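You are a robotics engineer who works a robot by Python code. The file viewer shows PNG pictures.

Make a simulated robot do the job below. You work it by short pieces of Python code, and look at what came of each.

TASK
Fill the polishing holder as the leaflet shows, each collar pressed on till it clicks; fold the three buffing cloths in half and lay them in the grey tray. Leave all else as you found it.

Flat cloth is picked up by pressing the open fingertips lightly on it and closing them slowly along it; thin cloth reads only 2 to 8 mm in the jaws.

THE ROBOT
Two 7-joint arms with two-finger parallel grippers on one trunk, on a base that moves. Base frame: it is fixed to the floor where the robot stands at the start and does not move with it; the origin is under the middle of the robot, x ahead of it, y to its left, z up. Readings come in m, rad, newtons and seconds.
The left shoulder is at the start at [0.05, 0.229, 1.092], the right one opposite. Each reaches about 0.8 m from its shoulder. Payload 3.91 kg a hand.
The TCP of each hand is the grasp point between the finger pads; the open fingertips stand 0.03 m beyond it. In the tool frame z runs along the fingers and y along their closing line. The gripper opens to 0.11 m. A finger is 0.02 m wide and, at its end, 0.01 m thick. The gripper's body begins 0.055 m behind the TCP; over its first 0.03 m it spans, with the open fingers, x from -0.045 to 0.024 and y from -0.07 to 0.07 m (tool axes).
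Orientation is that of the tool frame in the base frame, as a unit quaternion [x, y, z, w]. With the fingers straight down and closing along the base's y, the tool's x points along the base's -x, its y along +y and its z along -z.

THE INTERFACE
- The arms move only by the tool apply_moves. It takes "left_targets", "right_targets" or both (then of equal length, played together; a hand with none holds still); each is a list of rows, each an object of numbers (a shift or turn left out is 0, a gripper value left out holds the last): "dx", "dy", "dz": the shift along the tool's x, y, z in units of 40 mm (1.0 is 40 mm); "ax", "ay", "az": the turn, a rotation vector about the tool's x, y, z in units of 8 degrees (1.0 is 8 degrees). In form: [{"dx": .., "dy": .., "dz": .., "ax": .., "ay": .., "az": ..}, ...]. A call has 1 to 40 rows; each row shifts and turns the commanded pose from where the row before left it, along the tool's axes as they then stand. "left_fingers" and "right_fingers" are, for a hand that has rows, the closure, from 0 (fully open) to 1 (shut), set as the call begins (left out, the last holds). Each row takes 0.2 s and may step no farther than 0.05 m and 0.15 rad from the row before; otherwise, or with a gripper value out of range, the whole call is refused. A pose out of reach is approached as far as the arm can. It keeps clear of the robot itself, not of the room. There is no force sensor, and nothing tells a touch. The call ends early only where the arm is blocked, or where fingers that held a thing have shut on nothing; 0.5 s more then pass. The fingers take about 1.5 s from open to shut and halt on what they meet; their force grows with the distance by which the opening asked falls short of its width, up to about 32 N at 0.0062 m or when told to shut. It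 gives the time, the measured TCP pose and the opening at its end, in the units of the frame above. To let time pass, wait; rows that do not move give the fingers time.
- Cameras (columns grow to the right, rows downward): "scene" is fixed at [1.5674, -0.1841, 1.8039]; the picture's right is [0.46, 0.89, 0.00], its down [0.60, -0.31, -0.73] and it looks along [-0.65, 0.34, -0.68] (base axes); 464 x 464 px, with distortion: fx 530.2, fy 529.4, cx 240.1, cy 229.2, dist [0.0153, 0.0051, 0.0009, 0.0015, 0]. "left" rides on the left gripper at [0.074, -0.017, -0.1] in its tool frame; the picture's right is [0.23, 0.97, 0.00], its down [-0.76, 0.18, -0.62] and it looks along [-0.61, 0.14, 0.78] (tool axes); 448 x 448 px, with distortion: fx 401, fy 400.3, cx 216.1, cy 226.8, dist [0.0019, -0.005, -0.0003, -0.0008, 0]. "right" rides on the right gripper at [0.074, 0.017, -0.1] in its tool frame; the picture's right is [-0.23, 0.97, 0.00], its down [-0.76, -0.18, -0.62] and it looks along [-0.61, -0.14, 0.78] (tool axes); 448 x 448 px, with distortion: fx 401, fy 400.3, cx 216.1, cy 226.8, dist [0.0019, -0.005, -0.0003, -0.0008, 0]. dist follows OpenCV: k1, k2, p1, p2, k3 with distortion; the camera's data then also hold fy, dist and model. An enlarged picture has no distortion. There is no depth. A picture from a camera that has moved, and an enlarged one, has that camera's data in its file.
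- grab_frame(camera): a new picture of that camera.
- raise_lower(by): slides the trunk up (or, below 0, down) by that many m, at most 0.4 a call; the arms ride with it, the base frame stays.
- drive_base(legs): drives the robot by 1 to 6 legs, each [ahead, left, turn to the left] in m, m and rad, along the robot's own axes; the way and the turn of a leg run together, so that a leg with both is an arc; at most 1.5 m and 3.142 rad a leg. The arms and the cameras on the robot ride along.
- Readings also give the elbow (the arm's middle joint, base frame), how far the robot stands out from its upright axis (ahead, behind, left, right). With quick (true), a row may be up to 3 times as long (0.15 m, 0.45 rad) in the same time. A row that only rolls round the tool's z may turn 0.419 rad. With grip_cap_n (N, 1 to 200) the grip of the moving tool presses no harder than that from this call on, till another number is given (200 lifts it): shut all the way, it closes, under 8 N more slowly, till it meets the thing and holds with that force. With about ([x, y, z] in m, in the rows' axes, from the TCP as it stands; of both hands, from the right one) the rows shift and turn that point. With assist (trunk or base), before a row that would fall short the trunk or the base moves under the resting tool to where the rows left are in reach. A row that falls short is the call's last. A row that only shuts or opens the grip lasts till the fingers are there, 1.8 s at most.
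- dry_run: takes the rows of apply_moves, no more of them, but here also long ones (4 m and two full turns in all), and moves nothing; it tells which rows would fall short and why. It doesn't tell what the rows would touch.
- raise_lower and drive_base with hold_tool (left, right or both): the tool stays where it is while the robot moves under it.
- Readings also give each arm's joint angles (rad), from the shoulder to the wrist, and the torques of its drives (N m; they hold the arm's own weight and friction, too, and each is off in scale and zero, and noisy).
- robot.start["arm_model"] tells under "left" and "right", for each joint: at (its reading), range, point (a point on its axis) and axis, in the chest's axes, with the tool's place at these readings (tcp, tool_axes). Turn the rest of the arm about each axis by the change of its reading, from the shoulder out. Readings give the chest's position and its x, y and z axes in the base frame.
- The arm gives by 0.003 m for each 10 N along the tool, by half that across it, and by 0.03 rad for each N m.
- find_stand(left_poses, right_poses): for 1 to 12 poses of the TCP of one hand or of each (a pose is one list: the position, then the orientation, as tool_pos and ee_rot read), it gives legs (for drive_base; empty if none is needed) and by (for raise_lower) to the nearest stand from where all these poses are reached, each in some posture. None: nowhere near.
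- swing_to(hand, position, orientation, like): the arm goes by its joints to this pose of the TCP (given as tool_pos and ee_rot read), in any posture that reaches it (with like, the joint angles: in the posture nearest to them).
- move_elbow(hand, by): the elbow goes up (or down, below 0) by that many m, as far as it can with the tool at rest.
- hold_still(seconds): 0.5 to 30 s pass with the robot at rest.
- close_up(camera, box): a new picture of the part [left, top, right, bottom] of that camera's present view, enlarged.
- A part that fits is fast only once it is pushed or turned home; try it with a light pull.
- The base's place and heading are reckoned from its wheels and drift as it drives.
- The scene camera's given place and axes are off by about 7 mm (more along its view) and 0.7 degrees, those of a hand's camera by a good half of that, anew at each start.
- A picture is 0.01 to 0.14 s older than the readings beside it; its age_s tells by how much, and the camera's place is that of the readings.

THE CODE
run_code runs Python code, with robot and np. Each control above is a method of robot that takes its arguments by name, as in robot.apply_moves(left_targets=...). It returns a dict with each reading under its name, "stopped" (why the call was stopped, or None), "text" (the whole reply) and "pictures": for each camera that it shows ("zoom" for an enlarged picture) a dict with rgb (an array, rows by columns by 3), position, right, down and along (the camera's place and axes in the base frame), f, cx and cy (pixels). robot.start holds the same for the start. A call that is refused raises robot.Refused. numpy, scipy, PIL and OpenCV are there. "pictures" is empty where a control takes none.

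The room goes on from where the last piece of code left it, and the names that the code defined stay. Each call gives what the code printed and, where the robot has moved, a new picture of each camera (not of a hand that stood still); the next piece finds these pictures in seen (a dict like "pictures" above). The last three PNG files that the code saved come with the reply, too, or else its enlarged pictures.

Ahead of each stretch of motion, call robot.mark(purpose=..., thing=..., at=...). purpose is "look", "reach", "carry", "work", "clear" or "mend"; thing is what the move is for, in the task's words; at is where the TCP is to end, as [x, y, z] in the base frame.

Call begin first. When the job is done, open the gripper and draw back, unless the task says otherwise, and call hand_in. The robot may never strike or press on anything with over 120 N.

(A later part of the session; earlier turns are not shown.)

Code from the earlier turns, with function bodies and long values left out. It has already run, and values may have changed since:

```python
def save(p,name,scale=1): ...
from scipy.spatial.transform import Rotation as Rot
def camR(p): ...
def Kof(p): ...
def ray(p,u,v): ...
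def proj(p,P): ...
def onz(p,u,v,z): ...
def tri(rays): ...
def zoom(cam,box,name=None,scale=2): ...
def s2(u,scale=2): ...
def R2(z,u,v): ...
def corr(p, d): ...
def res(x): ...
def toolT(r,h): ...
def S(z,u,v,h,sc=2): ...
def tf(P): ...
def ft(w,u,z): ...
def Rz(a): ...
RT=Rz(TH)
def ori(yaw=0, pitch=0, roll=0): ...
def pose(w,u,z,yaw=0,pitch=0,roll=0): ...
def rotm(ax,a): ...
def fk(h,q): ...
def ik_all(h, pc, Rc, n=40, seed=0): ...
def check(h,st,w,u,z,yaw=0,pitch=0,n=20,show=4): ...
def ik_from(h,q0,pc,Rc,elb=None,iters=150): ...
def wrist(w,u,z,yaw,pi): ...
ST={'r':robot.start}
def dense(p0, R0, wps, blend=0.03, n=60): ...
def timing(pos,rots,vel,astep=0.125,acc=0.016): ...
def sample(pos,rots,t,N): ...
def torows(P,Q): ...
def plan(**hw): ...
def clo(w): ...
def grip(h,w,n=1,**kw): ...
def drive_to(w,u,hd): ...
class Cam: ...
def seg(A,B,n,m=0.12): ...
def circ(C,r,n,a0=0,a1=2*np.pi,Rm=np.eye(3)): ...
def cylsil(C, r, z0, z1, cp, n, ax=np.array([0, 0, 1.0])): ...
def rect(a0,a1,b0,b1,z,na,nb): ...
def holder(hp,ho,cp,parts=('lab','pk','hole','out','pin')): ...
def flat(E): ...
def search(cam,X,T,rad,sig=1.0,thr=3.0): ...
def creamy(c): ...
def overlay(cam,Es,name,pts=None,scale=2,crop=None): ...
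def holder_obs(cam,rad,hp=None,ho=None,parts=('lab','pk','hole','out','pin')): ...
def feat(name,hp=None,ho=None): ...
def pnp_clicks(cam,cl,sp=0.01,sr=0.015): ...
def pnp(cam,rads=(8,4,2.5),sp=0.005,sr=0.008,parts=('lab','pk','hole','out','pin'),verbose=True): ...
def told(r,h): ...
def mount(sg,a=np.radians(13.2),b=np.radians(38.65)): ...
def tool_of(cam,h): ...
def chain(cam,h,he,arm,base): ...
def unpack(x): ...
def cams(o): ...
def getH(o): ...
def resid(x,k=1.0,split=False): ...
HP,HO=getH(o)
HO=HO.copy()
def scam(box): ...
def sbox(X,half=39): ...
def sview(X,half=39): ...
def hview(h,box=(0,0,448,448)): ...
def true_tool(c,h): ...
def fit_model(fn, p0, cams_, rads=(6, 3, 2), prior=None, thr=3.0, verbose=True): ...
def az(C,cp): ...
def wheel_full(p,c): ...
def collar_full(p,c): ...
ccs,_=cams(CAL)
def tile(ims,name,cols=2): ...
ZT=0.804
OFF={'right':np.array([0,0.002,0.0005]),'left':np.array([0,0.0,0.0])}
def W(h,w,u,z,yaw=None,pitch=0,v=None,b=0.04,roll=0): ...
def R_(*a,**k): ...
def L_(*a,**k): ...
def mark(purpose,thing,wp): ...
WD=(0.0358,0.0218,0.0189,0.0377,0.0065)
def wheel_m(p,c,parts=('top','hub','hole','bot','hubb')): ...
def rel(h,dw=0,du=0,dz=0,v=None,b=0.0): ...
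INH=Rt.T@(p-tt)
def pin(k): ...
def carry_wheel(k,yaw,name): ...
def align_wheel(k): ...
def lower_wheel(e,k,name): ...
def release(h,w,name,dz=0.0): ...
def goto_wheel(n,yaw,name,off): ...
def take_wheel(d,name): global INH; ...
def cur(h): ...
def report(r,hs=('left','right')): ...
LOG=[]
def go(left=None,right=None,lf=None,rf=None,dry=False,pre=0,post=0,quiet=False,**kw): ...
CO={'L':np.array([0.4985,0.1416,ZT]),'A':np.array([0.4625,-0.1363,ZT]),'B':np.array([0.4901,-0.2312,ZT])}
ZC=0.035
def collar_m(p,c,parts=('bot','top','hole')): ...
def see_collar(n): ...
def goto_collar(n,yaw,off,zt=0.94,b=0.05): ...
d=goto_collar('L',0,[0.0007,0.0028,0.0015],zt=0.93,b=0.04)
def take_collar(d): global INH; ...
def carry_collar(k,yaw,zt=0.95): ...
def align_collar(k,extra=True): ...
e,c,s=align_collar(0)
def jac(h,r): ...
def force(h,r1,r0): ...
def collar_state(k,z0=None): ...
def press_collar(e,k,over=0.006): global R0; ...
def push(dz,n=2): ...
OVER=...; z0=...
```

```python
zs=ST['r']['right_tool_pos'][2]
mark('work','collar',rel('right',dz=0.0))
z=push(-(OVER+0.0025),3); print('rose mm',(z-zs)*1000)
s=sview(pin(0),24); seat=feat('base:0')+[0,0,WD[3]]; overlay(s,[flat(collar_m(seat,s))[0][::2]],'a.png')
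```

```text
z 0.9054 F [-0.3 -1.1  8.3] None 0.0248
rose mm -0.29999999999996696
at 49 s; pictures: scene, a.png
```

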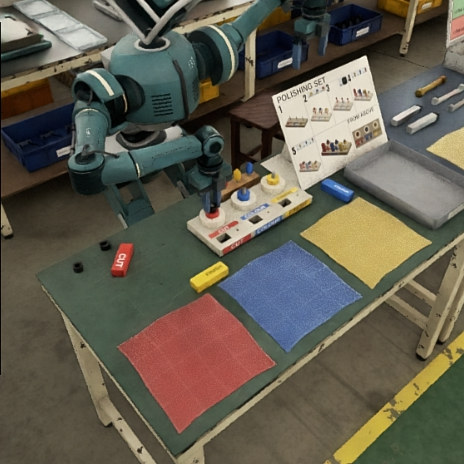

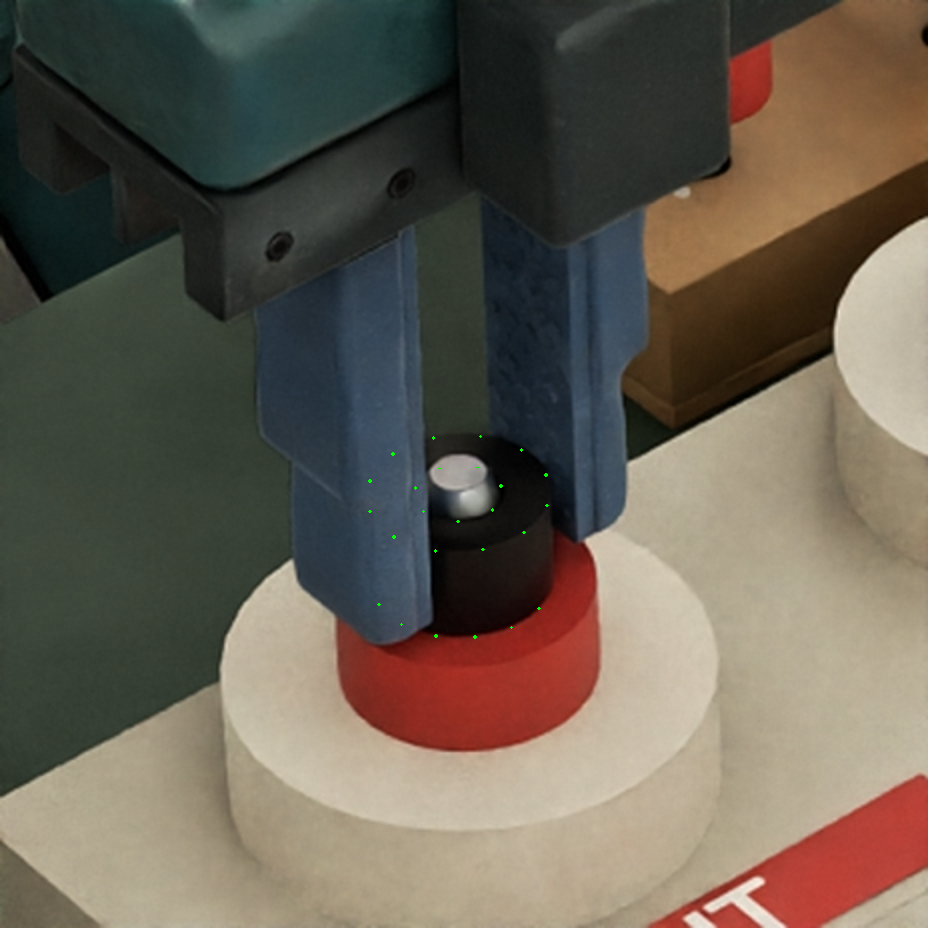

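```python
mark('clear','collar',rel('right',dz=0.002)); grip('right',0.052)
w,u,_=CO['A']
go(right=[rel('right',dz=0.035,b=0.02),R_(w,u,0.94,-5,b=0.06),R_(w,u,ZT+ZC,-5,v=0.025)],dry=True)
def goto_collar(n,yaw,off,zt=0.94,b=0.06):
    w,u,_=CO[n]; old=OFF['right'].copy(); OFF['right']=np.array(off); p,_=told(ST['r'],'right')
    wps=[rel('right',dz=zt-p[2],b=0.02),R_(w,u,zt,yaw,b=b),R_(w,u,ZT+ZC,yaw,v=0.025)]; OFF['right']=old
    mark('reach','collar',wps[-1]); go(right=wps,rf=0.052); return see_collar(n)
d=goto_collar('A',-5,[0.0025,0.005,0.0025])
```

```text
right wuz [0.59   0.1318 0.9086] ypr [ 0.1 -0.   0. ] open 0.0518 elbow [ 0.51 -0.16  1.1 ] q [ 1.58  0.72 -1.56  2.   -1.56  1.58 -1.77] tau [12.52, -0.56, 6.07, -0.01, 0.04, 0.06, 0.07]
t 50.0 chest [0.1774 0.2298 1.0928]
13 every row is in reach
right miss mm [ 0.2 -0.4 -0.5]
right wuz [ 0.4602 -0.1417  0.836 ] ypr [-5.07  0.13  0.22] open 0.0518 elbow [ 0.21 -0.3   1.09] q [ 1.47  1.84 -1.76  2.37 -1.76  1.35 -2.41] tau [2.74, 0.91, 4.62, 1.45, 0.12, 0.12, 0.06]
t 53.0 chest [0.1771 0.2299 1.092 ]
fit 50 inl 44 med 0.28 [ 0.4598 -0.1391  0.8009]
collar-tool [-0.0013  0.0008 -0.0356] true-told [0.0036 0.0046 0.0036]
at 53 s; pictures: scene, right, a.png
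```

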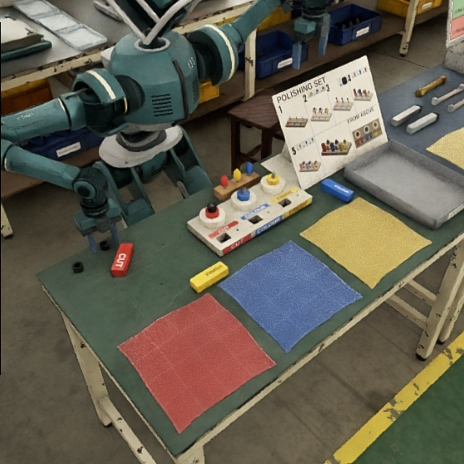

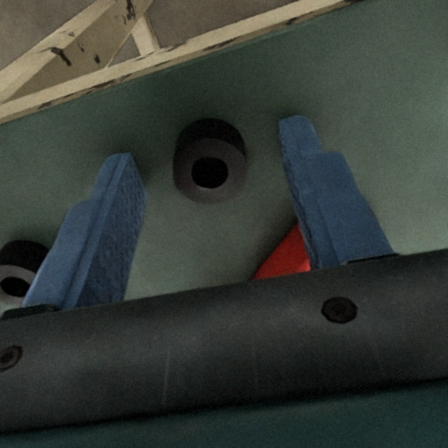

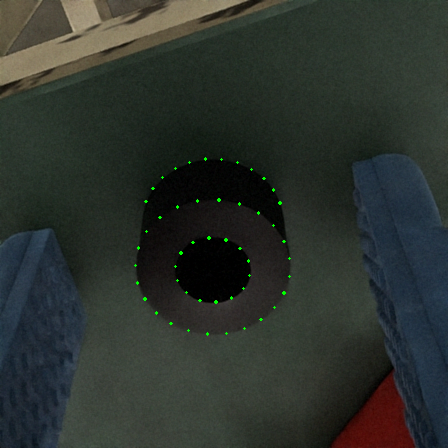

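```python
take_collar(d)
OFF['right']=np.array([0.0002,0.0019,0.0005])
def carry_collar(k,yaw,zt=0.95,via=None):
    P=pin(k); p,_=told(ST['r'],'right')
    wps=[rel('right',dw=0.01,dz=zt-p[2],b=0.06)]+([R_(*via,zt,yaw/2,b=0.12)] if via else [])+[R_(P[0],P[1],zt,yaw,b=0.025),R_(P[0],P[1],0.932,yaw,v=0.012)]
    mark('carry','collar',wps[-1]); go(right=wps)
carry_collar(1,3,0.955)
e,c,s=align_collar(1)
```

```text
right miss mm [-0.   0.3 -0.3]
right wuz [ 0.4592 -0.1406  0.8361] ypr [-4.96  0.13  0.22] open 0.0247 elbow [ 0.21 -0.3   1.09] q [ 1.47  1.84 -1.76  2.38 -1.76  1.35 -2.4 ] tau [2.38, 0.42, 4.46, 1.11, 0.09, 0.11, 0.04]
t 53.9 chest [0.1771 0.2299 1.092 ]
fit 48 inl 39 med 0.46 [ 0.46   -0.1388  0.8008]
in hand [ 0.     -0.0003  0.0358]
right miss mm [ 0.5  0.2 -0.1]
right wuz [0.5903 0.2479 0.9314] ypr [ 2.99 -0.23  0.03] open 0.0247 elbow [ 0.55 -0.05  1.11] q [ 1.63  0.34 -1.54  1.76 -1.51  1.6  -1.68] tau [14.05, 0.35, 6.52, 0.7, 0.02, -0.04, 0.01]
t 57.5 chest [0.1772 0.2298 1.0924]
pnp 101 inl 100 med 0.1 [-0.0005  0.0003 -0.0002 -0.0015 -0.0035 -0.0009]
fit 47 inl 36 med 0.52 [0.5905 0.2498 0.8956]
fit 89 inl 64 med 0.56 [0.59   0.2501 0.8966]
fit 57 inl 53 med 0.23 [0.5898 0.2497 0.8328]
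fit 66 inl 61 med 0.41 [0.589  0.2499 0.833 ]
true-told [0.     0.0022 0.0004] collar-pin hand [0.0006 0.0002 0.0053] both [0.     0.0005 0.0063] in hand [ 0.0002 -0.      0.0352] 
wheel by hand/scene [-0.0002  0.0001 -0.0003] [-0.001   0.0003 -0.0001]
at 58 s; pictures: scene, right, a.png
```

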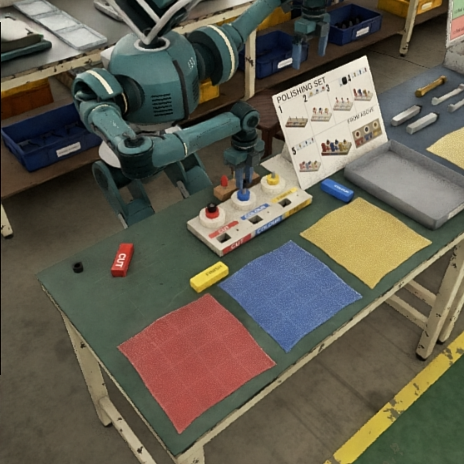

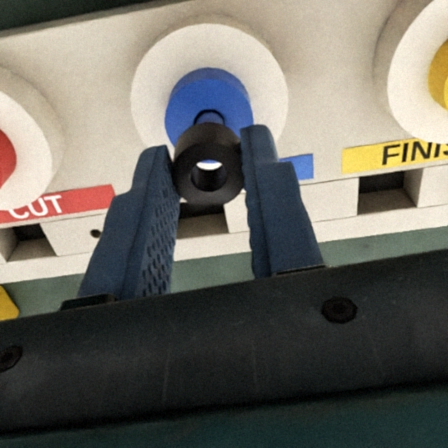

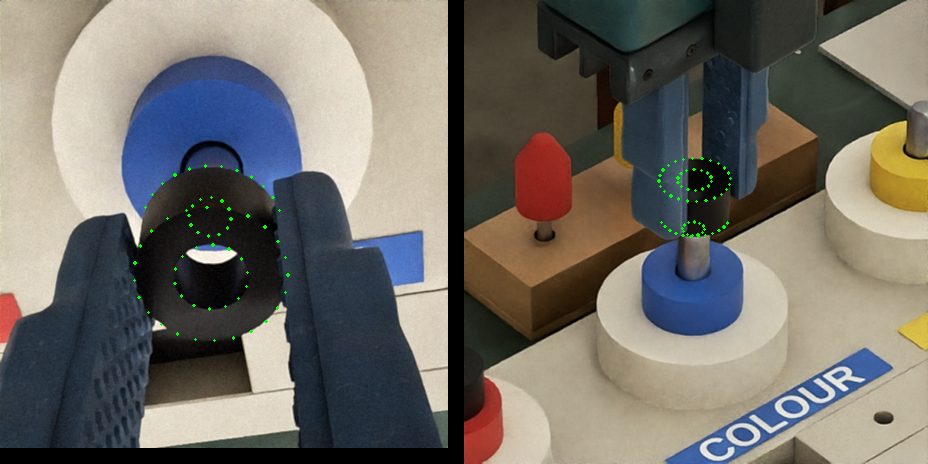

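```python
def collar_state(k):
    c0=hview('right'); c,d=pnp(c0,rads=(10,5,2.5),parts=('lab','pk','hole','out'),verbose=False); tt,Rt=true_tool(c,'right')
    s=sview(pin(k),14); cz=hview('right',(155,105,265,215)).at(c.p,c.R); seat=feat('base:%d'%k)+[0,0,WD[3]]
    print('tool above seat',tt-seat,'true-told',tt-told(ST['r'],'right')[0])
    tile([overlay(cz,[],None,scale=1),overlay(s,[flat(collar_m(seat,s))[0][::2]],None,scale=1)],'a.png')
    return s,cz
def press_collar(e,k,over=0.012):
    global R0,OVER
    R0=ST['r']; D=e[2]+HP['ph']-WD[3]
    wps=[rel('right',-e[0],-e[1],-(e[2]-0.001),v=0.004),rel('right',-e[0],-e[1],-(D-0.003),v=0.007),rel('right',-e[0],-e[1],-(D+over),v=0.004)]
    mark('work','collar',rel('right',-e[0],-e[1],-D)); r=go(right=wps,post=1); print('F',force('right',r,R0))
    OVER=r['right_tool_pos'][2]-wps[-1][0][2]
    return collar_state(k)
s,cz=press_collar(np.array([0.0003,0.0003,0.006]),1,0.0125)
```

```text
right miss mm [-0.4  0.4 12.2]
right wuz [0.5896 0.248  0.9056] ypr [2.99 0.26 0.2 ] open 0.0247 elbow [ 0.55 -0.05  1.1 ] q [ 1.58  0.34 -1.58  1.77 -1.56  1.56 -1.68] tau [5.44, -0.79, -1.06, -0.1, -0.04, -0.29, 0.06]
t 59.4 chest [0.1761 0.2296 1.0926]
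F [  0.7439   1.6211 -24.5885]
tool above seat [0.0002 0.0004 0.0354] true-told [0.0006 0.002  0.0006]
at 59 s; pictures: scene, right, a.png
```

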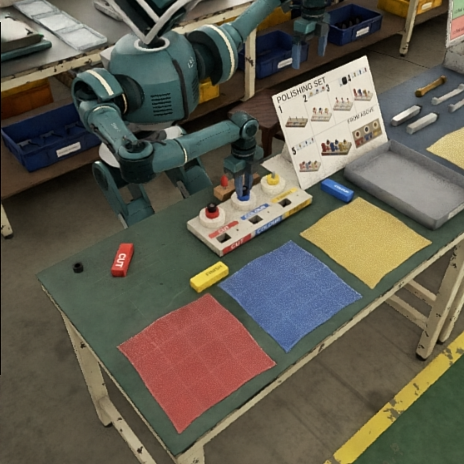

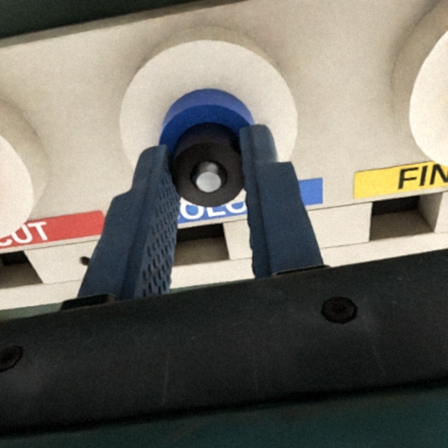

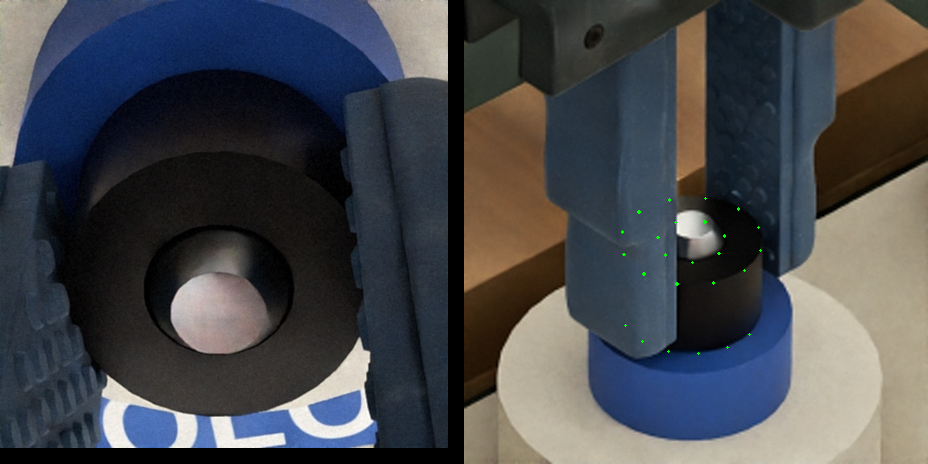

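```python
def pull_test():
    zs=ST['r']['right_tool_pos'][2]; mark('work','collar',rel('right',dz=0.0))
    z=push(-(OVER+0.0025),3); print('rose mm',(z-zs)*1000); return z-zs
rose=pull_test()
if rose<0.0009:
    mark('clear','collar',rel('right',dz=0.002)); grip('right',0.052)
    d=goto_collar('B',-15,[0.004,0.0055,0.0028])
```

```text
z 0.9056 F [-2.1 -3.1  6.4] None 0.0247
rose mm 0.0
right wuz [0.5896 0.2477 0.9088] ypr [2.99 0.03 0.23] open 0.0517 elbow [ 0.55 -0.05  1.1 ] q [ 1.59  0.34 -1.57  1.77 -1.55  1.57 -1.68] tau [14.87, -0.54, 6.77, -0.03, 0.07, 0.14, 0.03]
t 61.1 chest [0.1775 0.2297 1.0923]
right miss mm [-0.2 -0.  -0.4]
right wuz [ 0.4859 -0.2367  0.8358] ypr [-15.04  -0.23   0.11] open 0.0517 elbow [ 0.2  -0.3   1.09] q [ 1.52  1.88 -1.76  2.06 -1.67  1.36 -2.6 ] tau [2.37, 0.59, 5.77, 0.5, 0.04, 0.04, 0.01]
t 65.1 chest [0.1776 0.2297 1.0921]
fit 50 inl 48 med 0.19 [ 0.487  -0.2347  0.8008]
collar-tool [-0.0001  0.0003 -0.0353] true-told [0.0042 0.0052 0.0035]
at 65 s; pictures: scene, right, a.png
```

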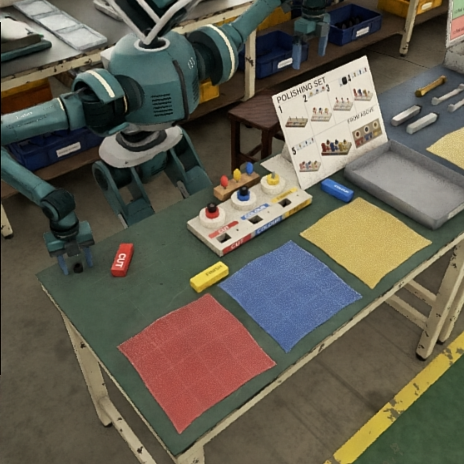

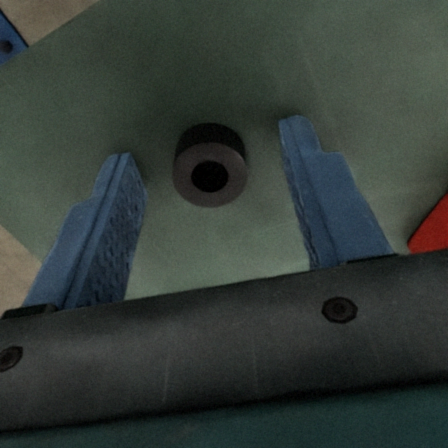

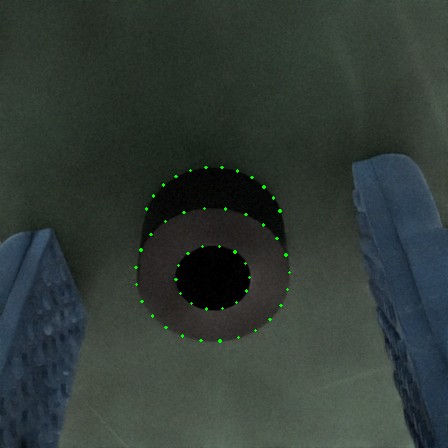

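```python
take_collar(d)
OFF['right']=np.array([0.0,0.0014,0.0007])
carry_collar(2,6,0.955)
e,c,s=align_collar(2)
```

```text
right miss mm [0.2 0.1 0.2]
right wuz [ 0.4863 -0.2363  0.8367] ypr [-15.04  -0.23   0.11] open 0.0247 elbow [ 0.2  -0.3   1.09] q [ 1.52  1.88 -1.76  2.06 -1.67  1.36 -2.59] tau [2.53, -0.37, 5.54, 0.75, 0.17, 0.01, 0.05]
t 66.7 chest [0.1774 0.2297 1.0921]
fit 45 inl 41 med 0.18 [ 0.4876 -0.2347  0.8009]
in hand [-0.0002 -0.0002  0.0362]
right miss mm [ 0.5 -0.3  0.7]
right wuz [0.5904 0.3629 0.932 ] ypr [ 6.13 -0.09  0.13] open 0.0247 elbow [0.55 0.06 1.11] q [ 1.63 -0.03 -1.55  1.39 -1.51  1.6  -1.74] tau [15.63, -0.73, 6.57, -0.33, 0.13, 0.18, 0.04]
t 71.4 chest [0.1775 0.2297 1.0918]
pnp 76 inl 71 med 0.16 [-0.0002 -0.0005 -0.0003 -0.0025 -0.0025 -0.0026]
fit 45 inl 30 med 0.62 [0.5905 0.3639 0.8959]
fit 88 inl 60 med 0.67 [0.5901 0.3639 0.8967]
fit 60 inl 51 med 0.33 [0.5902 0.3643 0.8327]
fit 64 inl 62 med 0.33 [0.5893 0.3645 0.833 ]
true-told [-0.0001  0.0012  0.0002] collar-pin hand [ 0.0006 -0.0007  0.0056] both [ 0.0001 -0.0007  0.0064] in hand [ 0.0002 -0.0001  0.0354] 
wheel by hand/scene [ 0.0003 -0.0003 -0.0004] [-0.0007 -0.0002 -0.0001]
at 71 s; pictures: scene, right, a.png
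```

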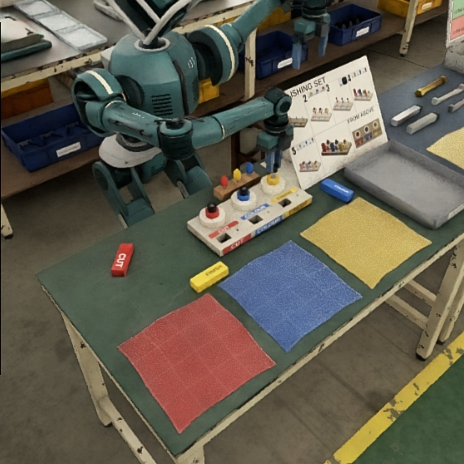

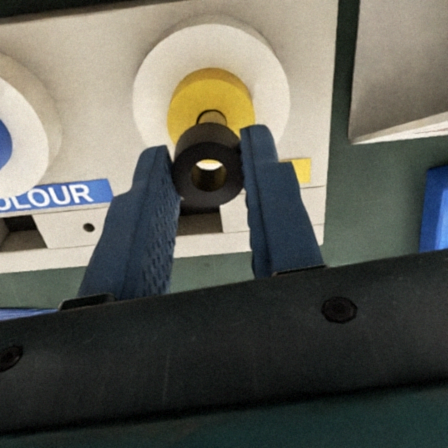

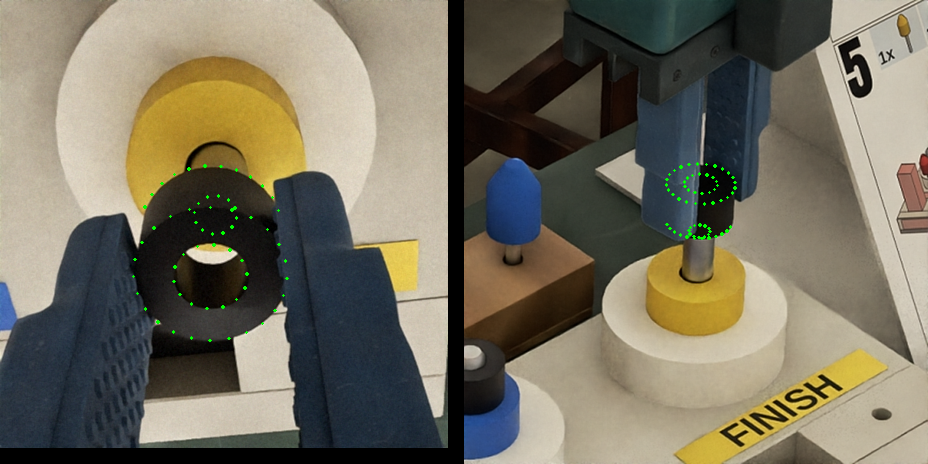

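```python
s,cz=press_collar(np.array([0.0004,-0.0007,0.0061]),2,0.0125)
```

```text
right miss mm [-0.1  0.5 11.8]
right wuz [0.5898 0.3642 0.9057] ypr [6.   0.26 0.19] open 0.0248 elbow [0.55 0.07 1.1 ] q [ 1.59 -0.03 -1.58  1.39 -1.55  1.56 -1.73] tau [4.93, -0.98, -1.83, 0.82, -0.04, -0.37, 0.1]
t 73.2 chest [0.1757 0.2293 1.0922]
F [  0.8042   2.8432 -28.7742]
tool above seat [-0.      0.0006  0.0357] true-told [0.0001 0.001  0.0008]
at 73 s; pictures: scene, right, a.png
```

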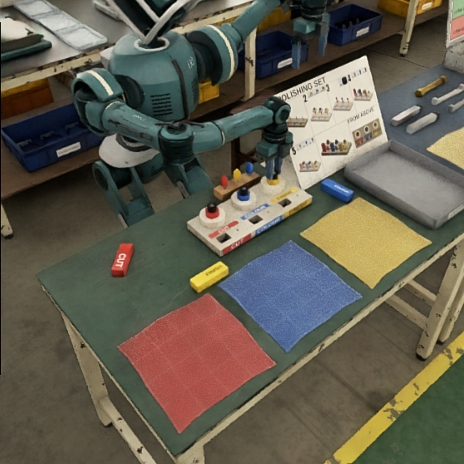

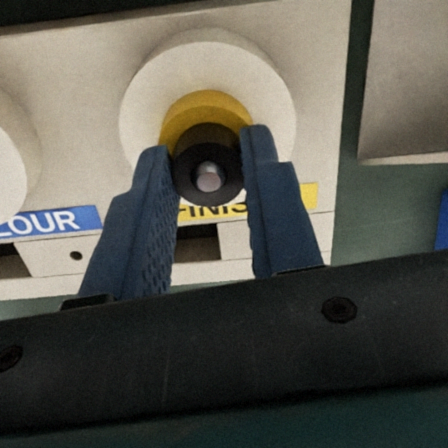

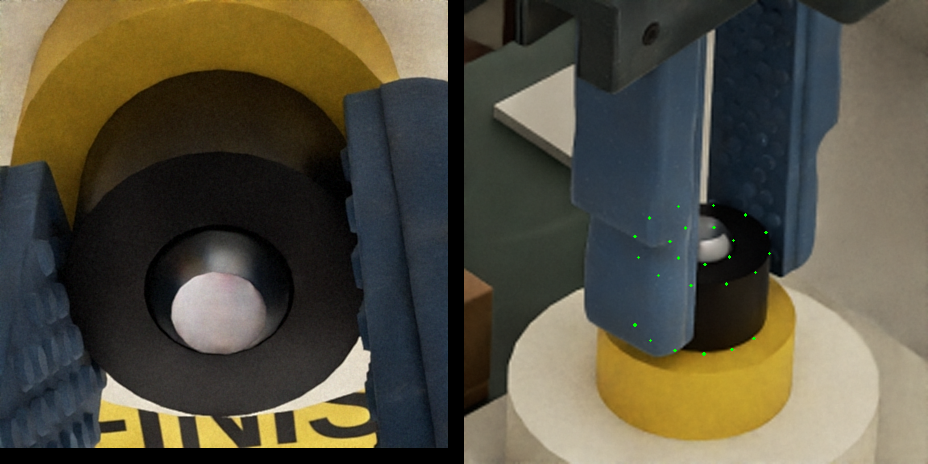

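```python
rose=pull_test()
def box_m(C,Rb,dims,cp,n=(10,4,4),only=None):
    E={}; hf=np.array(dims)/2; cl=Rb.T@(cp-C)
    for ax in range(3):
        a,b=[(1,2),(2,0),(0,1)][ax]
        for sa in (-1,1):
            for sb in (-1,1):
                A=np.zeros(3);A[a]=sa*hf[a];A[b]=sb*hf[b];B=A.copy();A[ax]=-hf[ax];B[ax]=hf[ax]
                key=(ax,sa,sb); v1,v2=sa*cl[a]>hf[a],sb*cl[b]>hf[b]
                if only is None:
                    if not(v1 or v2): continue
                elif key not in only: continue
                X,T=seg(A,B,n[ax]); E[str(key)]=(X@Rb.T+C,T@Rb.T)
    return E
def box_vis(C,Rb,dims,cp,sil=True):
    hf=np.array(dims)/2; cl=Rb.T@(cp-C); out=[]
    for ax in range(3):
        a,b=[(1,2),(2,0),(0,1)][ax]
        for sa in (-1,1):
            for sb in (-1,1):
                v1,v2=sa*cl[a]>hf[a],sb*cl[b]>hf[b]
                if (v1!=v2) or (not sil and v1 and v2): out.append((ax,sa,sb))
    return out
BAR={}; ims=[]
for n,(w,u,a) in {'r':(0.5453,-0.1292,-45.3),'y':(0.741,0.005,90.5),'b':(0.712,0.514,6.5)}.items():
    s=sview([w,u,0.816],30); vis=box_vis(np.array([w,u,0.817]),Rz(np.radians(a)),(0.097,0.033,0.025),s.p,False)
    fn=lambda p,c:box_m(np.array([p[0],p[1],ZT+p[5]/2]),Rz(p[2]),p[3:6],c.p,only=vis)
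    p=fit_model(fn,[w,u,np.radians(a),0.097,0.033,0.025],[s],rads=(14,8,4),prior=[.01,.01,.1,.01,.01,.01],thr=1.5); BAR[n]=p; print(np.degrees(p[2]))
    ims.append(overlay(s,[flat(fn(p,s))[0]],None,scale=1))
tile(ims,'a.png')
```

```text
z 0.9057 F [-0.9 -0.9  4.6] None 0.0247
rose mm 0.0
fit 54 inl 47 med 0.51 [ 0.5432 -0.1289 -0.7917  0.0987  0.0332  0.0225]
-45.359721580063706
fit 54 inl 40 med 0.32 [0.739  0.0066 1.5762 0.0986 0.0334 0.0225]
90.3094965350445
fit 52 inl 38 med 0.4 [0.7105 0.5187 0.1108 0.0981 0.0333 0.0229]
6.348812174485569
at 74 s; pictures: scene, a.png
```

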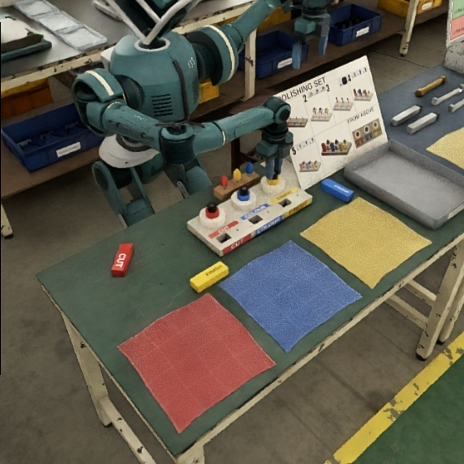

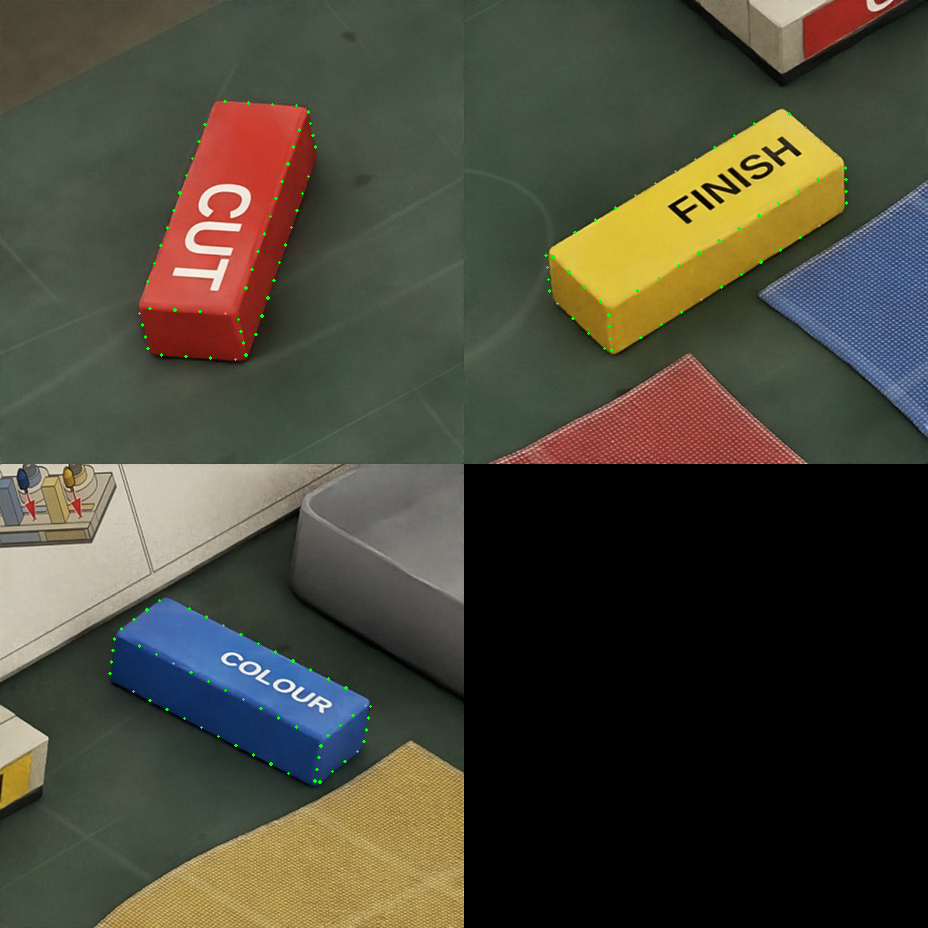

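```python
RHO=0.002
def rbox_m(C,Rb,dims,cp,only,n=(10,4,4),rho=None,lim=None):
    rho=RHO if rho is None else rho; E={}; hf=np.array(dims)/2-rho; cl=Rb.T@(cp-C)
    for ax,sa,sb in only:
        a,b=[(1,2),(2,0),(0,1)][ax]
        A=np.zeros(3);A[a]=sa*hf[a];A[b]=sb*hf[b];B=A.copy();A[ax]=-hf[ax];B[ax]=hf[ax]
        if ax==0 and lim is not None: A[0],B[0]=lim
        out=np.zeros(3);out[a]=sa;out[b]=sb; e=np.eye(3)[ax]
        if (sa*cl[a]>hf[a]+rho) and (sb*cl[b]>hf[b]+rho): nn=out/np.sqrt(2)
        else: nn=np.cross(e,cl-A); nn/=np.linalg.norm(nn); nn*=np.sign(nn@out)
        X,T=seg(A+rho*nn,B+rho*nn,n[ax],0.08); E[str((ax,sa,sb))]=(X@Rb.T+C,T@Rb.T)
    return E
p=BAR['r']; s=sview([p[0],p[1],0.816],30); cr=ccs['zr0']
V={id(c):box_vis(np.array([p[0],p[1],0.817]),Rz(p[2]),p[3:6],c.p) for c in (s,cr)}
for rho in (0.001,0.002,0.003):
    fn=lambda p,c:rbox_m(np.array([p[0],p[1],ZT+p[5]/2]),Rz(p[2]),p[3:6],c.p,V[id(c)],rho=rho)
    pp=fit_model(fn,[p[0]+0.001,p[1],p[2],0.099,0.034,0.025],[s,cr],rads=(8,4),prior=[.01,.01,.1,.01,.01,.01],thr=1.5)
def chest_now():
    r=ST['r']; return np.array(r['chest position']),np.array(r['chest axes']).T
def iks(h,w,u,z,yaw,pi,n=30,show=6,roll=0):
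    c,Rb=chest_now(); sol=ik_all(h,Rb.T@(ft(w,u,z)-c),Rb.T@ori(yaw,pi,roll),n); sol.sort(key=lambda s:s[1][2]); print(h,(w,u,z,yaw,pi),len(sol))
    for i in sorted(set(np.linspace(0,len(sol)-1,min(show,len(sol))).astype(int))):
        q,e=sol[i]; print('    ',np.round(q,2),np.round(tf(Rb@e+c),2))
iks('right',.740,.048,.832,90.3,-55,40,10); iks('right',.740,.048,.834,90.3,-45,40,10); iks('right',.575,-.16,.832,-45.3,-55)
```

```text
fit 72 inl 60 med 0.35 [ 0.5448 -0.1295 -0.8025  0.0975  0.0324  0.0263]
fit 72 inl 62 med 0.29 [ 0.5449 -0.1295 -0.8023  0.0983  0.033   0.0264]
fit 72 inl 64 med 0.27 [ 0.545  -0.1296 -0.8013  0.0991  0.0335  0.0266]
right (0.74, 0.048, 0.832, 90.3, -55) 6
     [ 0.75 -0.35  0.06  1.04 -1.3  -1.88 -1.64] [0.45 0.13 0.89]
     [ 0.75 -0.37  0.1   1.04  1.81  1.86  1.5 ] [0.45 0.14 0.89]
     [ 0.75 -0.37  0.1   1.04  1.81  1.86  1.5 ] [0.45 0.14 0.89]
     [ 1.62  0.11 -2.28  1.04 -1.69  1.8   2.54] [0.56 0.02 1.09]
     [ 1.68  0.05 -2.43  1.04  1.59 -1.71 -0.59] [0.56 0.03 1.11]
     [ 1.71  0.   -2.54  1.04 -1.44  1.65  2.54] [0.56 0.05 1.12]
right (0.74, 0.048, 0.834, 90.3, -45) 7
     [ 0.76 -0.36  0.11  1.14 -1.18 -1.89 -1.7 ] [0.45 0.13 0.89]
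     [ 0.76 -0.37  0.13  1.14  1.94  1.88  1.44] [0.45 0.14 0.9 ]
     [ 0.76 -0.37  0.13  1.14  1.94  1.88  1.44] [0.45 0.14 0.9 ]
     [ 0.76 -0.37  0.14  1.14 -1.21 -1.88 -1.71] [0.45 0.14 0.9 ]
     [ 1.77  0.1  -2.46  1.14  1.72 -1.55 -0.6 ] [0.56 0.02 1.14]
     [ 1.8   0.07 -2.54  1.14  1.79 -1.51 -0.6 ] [0.55 0.02 1.15]
     [ 1.8   0.07 -2.54  1.14 -1.35  1.51  2.54] [0.55 0.02 1.15]
right (0.575, -0.16, 0.832, -45.3, -55) 6
     [ 1.57  0.18  2.14  1.12 -2.15 -1.98 -0.33] [ 0.56 -0.04  1.08]
     [1.6  0.2  2.18 1.12 0.95 1.95 2.83] [ 0.56 -0.04  1.09]
     [ 1.78  1.04 -2.54  1.12 -0.46  1.73 -2.56] [ 0.44 -0.24  1.11]
     [ 1.78  1.04 -2.54  1.12 -0.46  1.73 -2.56] [ 0.44 -0.24  1.11]
     [ 1.78  1.04 -2.54  1.12 -0.46  1.73 -2.56] [ 0.44 -0.24  1.11]
     [ 1.78  1.04 -2.54  1.12 -0.46  1.73 -2.56] [ 0.44 -0.24  1.11]
at 74 s; pictures: 166_zoom.png
```

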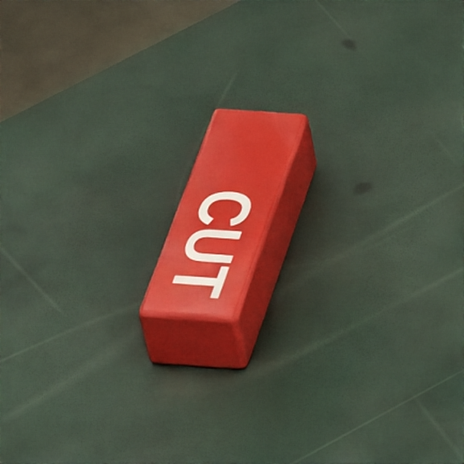

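```python
RHO=0.0025; BD=np.array([0.0992,0.0337,0.0259]); ims=[]
for n in BAR:
    p=BAR[n]; s=sview([p[0],p[1],0.816],30); vis=box_vis(np.array([p[0],p[1],0.817]),Rz(p[2]),BD,s.p)
    fn=lambda p,c:rbox_m(np.array([p[0],p[1],ZT+BD[2]/2]),Rz(p[2]),BD,c.p,vis)
    BAR[n]=fit_model(fn,p[:3],[s],rads=(10,6,3),prior=[.01,.01,.1],thr=1.5); print(n,np.degrees(BAR[n][2]))
w,u,a=BAR['r']; t=np.array([np.cos(a),np.sin(a)]); g=np.array([w,u])+t*0.040; yaw=np.degrees(a)
OFF['right']=np.array([0.002,0.005,0.002])
wps=[rel('right',dz=0.05,b=0.02),R_(g[0]+0.02,g[1]+0.02,0.945,yaw,-50,b=0.07),R_(g[0],g[1],0.836,yaw,-50,v=0.025)]
go(right=wps,dry=True)
```

```text
fit 36 inl 36 med 0.39 [ 0.5447 -0.1296 -0.7974]
r -45.68972237523113
fit 36 inl 36 med 0.39 [0.7403 0.0057 1.5805]
y 90.55462641148958
fit 36 inl 32 med 0.51 [0.7114 0.5173 0.1097]
b 6.286408012303869
19 every row is in reach
at 74 s; pictures: scene, 167_zoom.png, 168_zoom.png, 169_zoom.png
```

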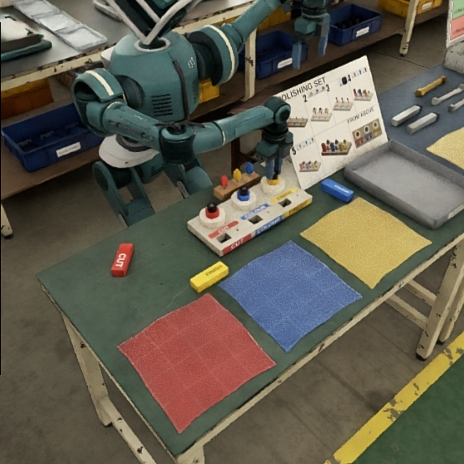

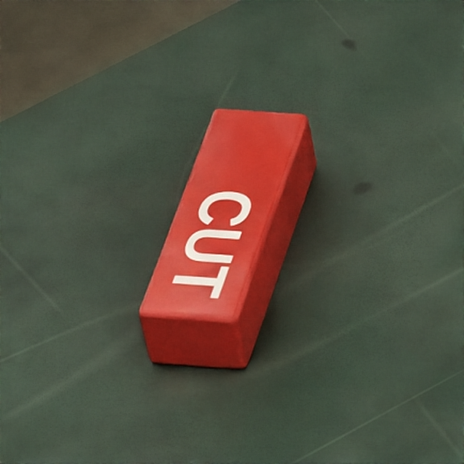

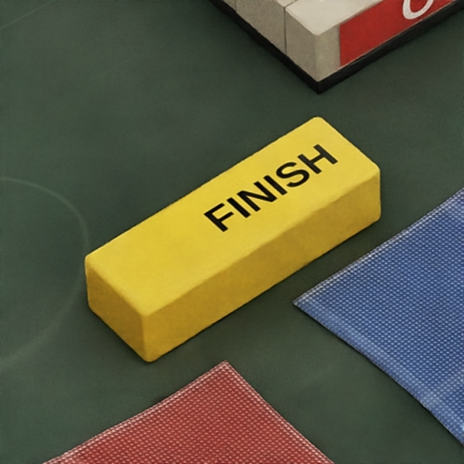

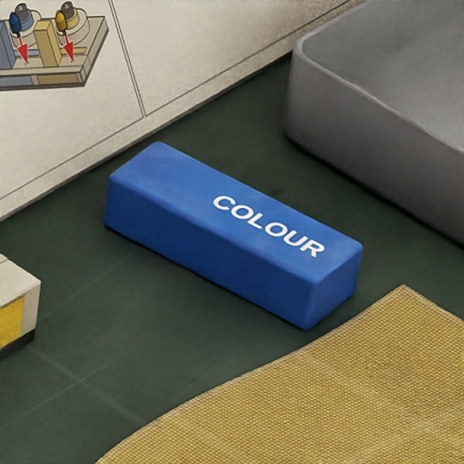

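```python
mark('clear','collar',rel('right',dz=0.002)); grip('right',0.052)
wps[0]=rel('right',dz=0.05,b=0.02)
mark('reach','red CUT bar',wps[-1]); go(right=wps,rf=0.062)
def see_bar(n,h='right',box=(40,0,400,360)):
    c=hview(h,box); tt,Rt=true_tool(c,h); p0=BAR[n]; vis=box_vis(np.array([p0[0],p0[1],0.817]),Rz(p0[2]),BD,c.p)
    fn=lambda p,c:rbox_m(np.array([p[0],p[1],p[3]]),Rz(p[2]),BD,c.p,vis)
    p=fit_model(fn,[*p0,ZT+BD[2]/2],[c],rads=(20,10,5,3),prior=[.01,.01,.03,.004],thr=2.5)
    C=np.array([p[0],p[1],p[3]]); print('bar in tool',Rt.T@(C-tt),'bar-tool',C-tt,'yaw',np.degrees(p[2]),'true-told',np.r_[p0[:2],ZT+BD[2]/2]-(C-tt)-told(ST['r'],h)[0])
    s=sview(tt,30)
    tile([overlay(c,[flat(fn(p,c))[0]],None,scale=1),overlay(s,[],None,scale=1)],'a.png'); return C,p[2],tt,Rt
C,a,tt,Rt=see_bar('r')
```

```text
right wuz [0.5893 0.3633 0.9088] ypr [6.13 0.13 0.09] open 0.0517 elbow [0.55 0.06 1.1 ] q [ 1.6  -0.03 -1.58  1.4  -1.55  1.56 -1.73] tau [14.28, -0.6, 5.89, 0.05, 0.02, 0.04, 0.05]
t 74.8 chest [0.1774 0.2299 1.0919]
right miss mm [ 0.4  0.3 -1.8]
right wuz [ 0.571  -0.1629  0.8322] ypr [-45.78 -50.05  -0.17] open 0.0617 elbow [ 0.39 -0.27  1.05] q [ 1.17  1.23 -1.48  1.22 -0.94  1.85 -2.28] tau [10.34, 4.12, 5.33, 0.92, 0.54, 0.45, 0.04]
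t 79.0 chest [0.1774 0.2299 1.0911]
fit 30 inl 26 med 0.23 [ 0.5428 -0.1317 -0.797   0.8173]
bar in tool [ 0.0149 -0.0001  0.0416] bar-tool [-0.0292  0.0295 -0.0151] yaw -45.66465360053171 true-told [ 0.0029  0.0038 -0.0001]
at 79 s; pictures: scene, right, a.png
```

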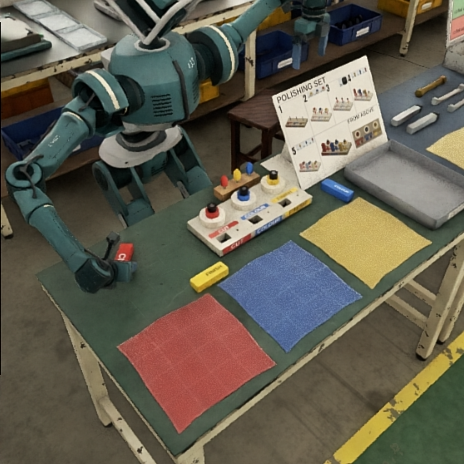

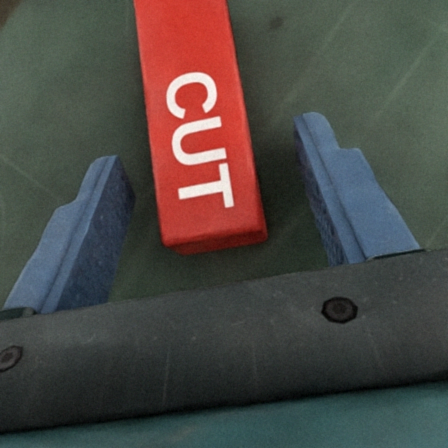

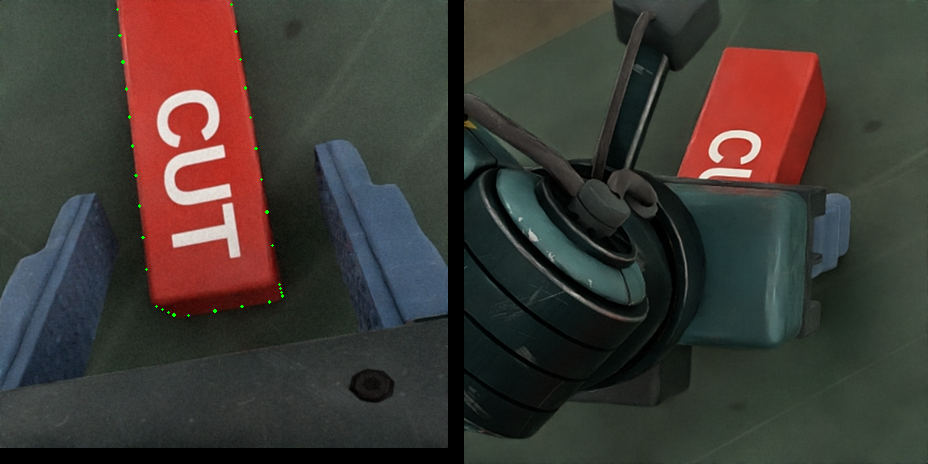

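```python
def bar_R(a):  # lying bar: x toward the lettered end
    return Rz(a)
def take_bar(n,name,dz=0.001,h='right'):
    global BIN
    wp=rel(h,dz=dz); mark('reach',name,wp); go(**{h:[wp],h[0]+'f':0.0},grip_cap_n=200,post=3)
    C,a,tt,Rt=see_bar(n,h); BIN=(Rt.T@(C-tt),Rt.T@Rz(a)); assert 0.03<ST['r'][h+'_opening']<0.036
take_bar('r','red CUT bar')
print(BIN)
def pocket(k): return feat('pk:%d'%k)
def bar_target(k,gap,yaw,pitch):
    Rt=RT.T@ori(yaw,pitch); print('bar axes',(Rt@BIN[1]).T.ravel()); return pocket(k)+[0,0,gap+BD[0]/2]-Rt@BIN[0]
T=bar_target(0,0.010,0,40); print(T)
OFF['right']=np.array([0.0005,0.0025,0.001])
wps=[rel('right',dz=0.07,b=0.04),R_(0.64,-0.01,0.975,0,40,b=0.06),R_(T[0],T[1],T[2]+0.02,0,40,b=0.02),R_(*T,0,40,v=0.012)]
go(right=wps,dry=True)
```

```text
right miss mm [-0.2 -0.1  0.6]
right wuz [ 0.5708 -0.1629  0.8338] ypr [-45.63 -50.07  -0.09] open 0.0337 elbow [ 0.39 -0.27  1.05] q [ 1.18  1.24 -1.48  1.22 -0.94  1.85 -2.28] tau [10.15, 3.64, 5.21, 0.81, 0.58, 0.54, 0.07]
t 80.6 chest [0.1774 0.2299 1.0911]
fit 30 inl 24 med 0.25 [ 0.543  -0.1311 -0.786   0.8172]
bar in tool [0.0137 0.0006 0.0427] bar-tool [-0.0288  0.03   -0.0168] yaw -45.03231326799818 true-told [ 0.0027  0.0034 -0.0001]
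(array([0.0137, 0.0006, 0.0427]), array([[-0.6396,  0.0024,  0.7687],
       [ 0.0051,  1.    ,  0.0011],
       [-0.7687,  0.0046, -0.6396]]))
bar axes [-0.0042  0.0051  1.      0.0011  1.     -0.0051 -1.      0.0011 -0.0042]
[0.6485 0.1122 0.9342]
22 every row is in reach
at 81 s; pictures: scene, right, a.png
```

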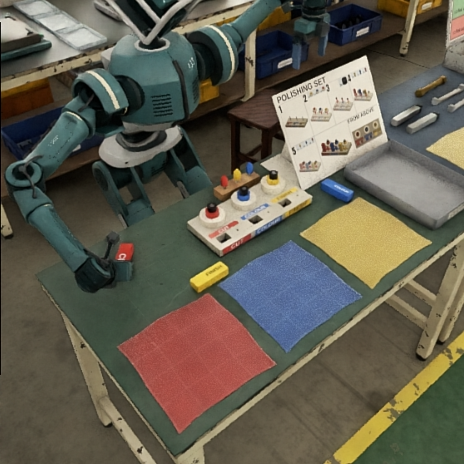

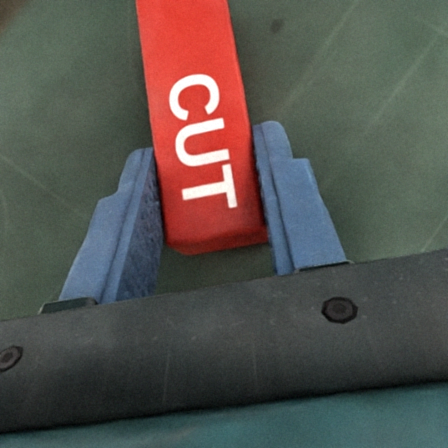

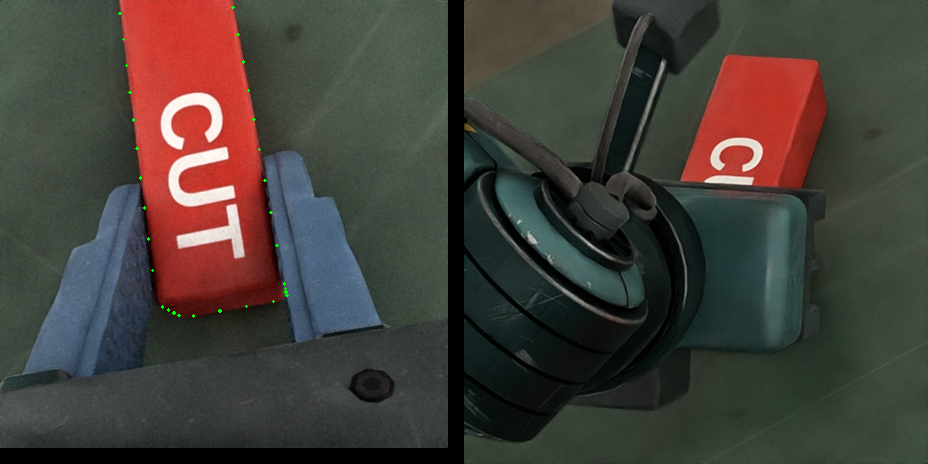

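```python
mark('carry','red CUT bar',wps[-1]); go(right=wps)
def align_bar(k,h='right',usehand=True):
    c=hview(h); tt,Rt=true_tool(c,h); C0=tt+Rt@BIN[0]; Rb0=Rt@BIN[1]
    s=sview(pocket(k)+[0,0,0.045],26)
    s,ds=pnp(s,rads=(4,2.5),sp=0.0005,sr=0.0005,parts=('lab','pk','hole','out'))
    vis=box_vis(C0,Rb0,BD,s.p); vis=[v for v in vis if v[0]==0 or (v[0]==1 and v[2]==-1) or (v[0]==2 and v[1]==-1)]
    def fn(p,cc): return rbox_m(C0+p[:3],Rot.from_rotvec(p[3:6]).as_matrix()@Rb0,BD,cc.p,vis,n=(12,8,8),lim=(-0.047,0.0))
    p=fit_model(fn,np.zeros(6),[s],rads=(16,8,4,3),prior=[.002,.002,.001,.01,.01,.006],thr=2.5)
    Rb=Rot.from_rotvec(p[3:6]).as_matrix()@Rb0; B=C0+p[:3]-Rb[:,0]*BD[0]/2
    print('bottom-pocket by told',C0-Rb0[:,0]*BD[0]/2-pocket(k),'by scene',B-pocket(k),'axis',Rb[:,0],'wide',Rb[:,1])
    overlay(s,[flat(fn(p,s))[0],flat(holder(HP,HO,s.p,('pk',)))[0]],'a.png'); overlay(c,[flat(holder(HP,HO,c.p,('pk','out','hole')))[0]],'b.png')
    return B-pocket(k),c,s
e,c,s=align_bar(0)
```

```text
right miss mm [ 0.1 -0.5  0.3]
right wuz [0.6482 0.1092 0.9335] ypr [ 0.03 39.91  0.12] open 0.0337 elbow [ 0.49 -0.19  1.06] q [ 1.43  0.84 -1.46  2.26 -2.33  1.58 -1.66] tau [12.15, 0.35, 6.24, 0.96, -0.76, -0.02, 0.06]
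t 85.6 chest [0.1774 0.23   1.09  ]
pnp 54 inl 34 med 0.85 [-0.0001  0.0001 -0.     -0.0001  0.0001 -0.0001]
fit 40 inl 37 med 0.36 [ 0.0006  0.0009 -0.001  -0.0032  0.0037  0.0024]
bottom-pocket by told [-0.0001 -0.0004  0.0098] by scene [0.0004 0.0003 0.0089] axis [0.0035 0.0042 1.    ] wide [-0.0077  1.     -0.0042]
at 86 s; pictures: scene, right, a.png, b.png
```

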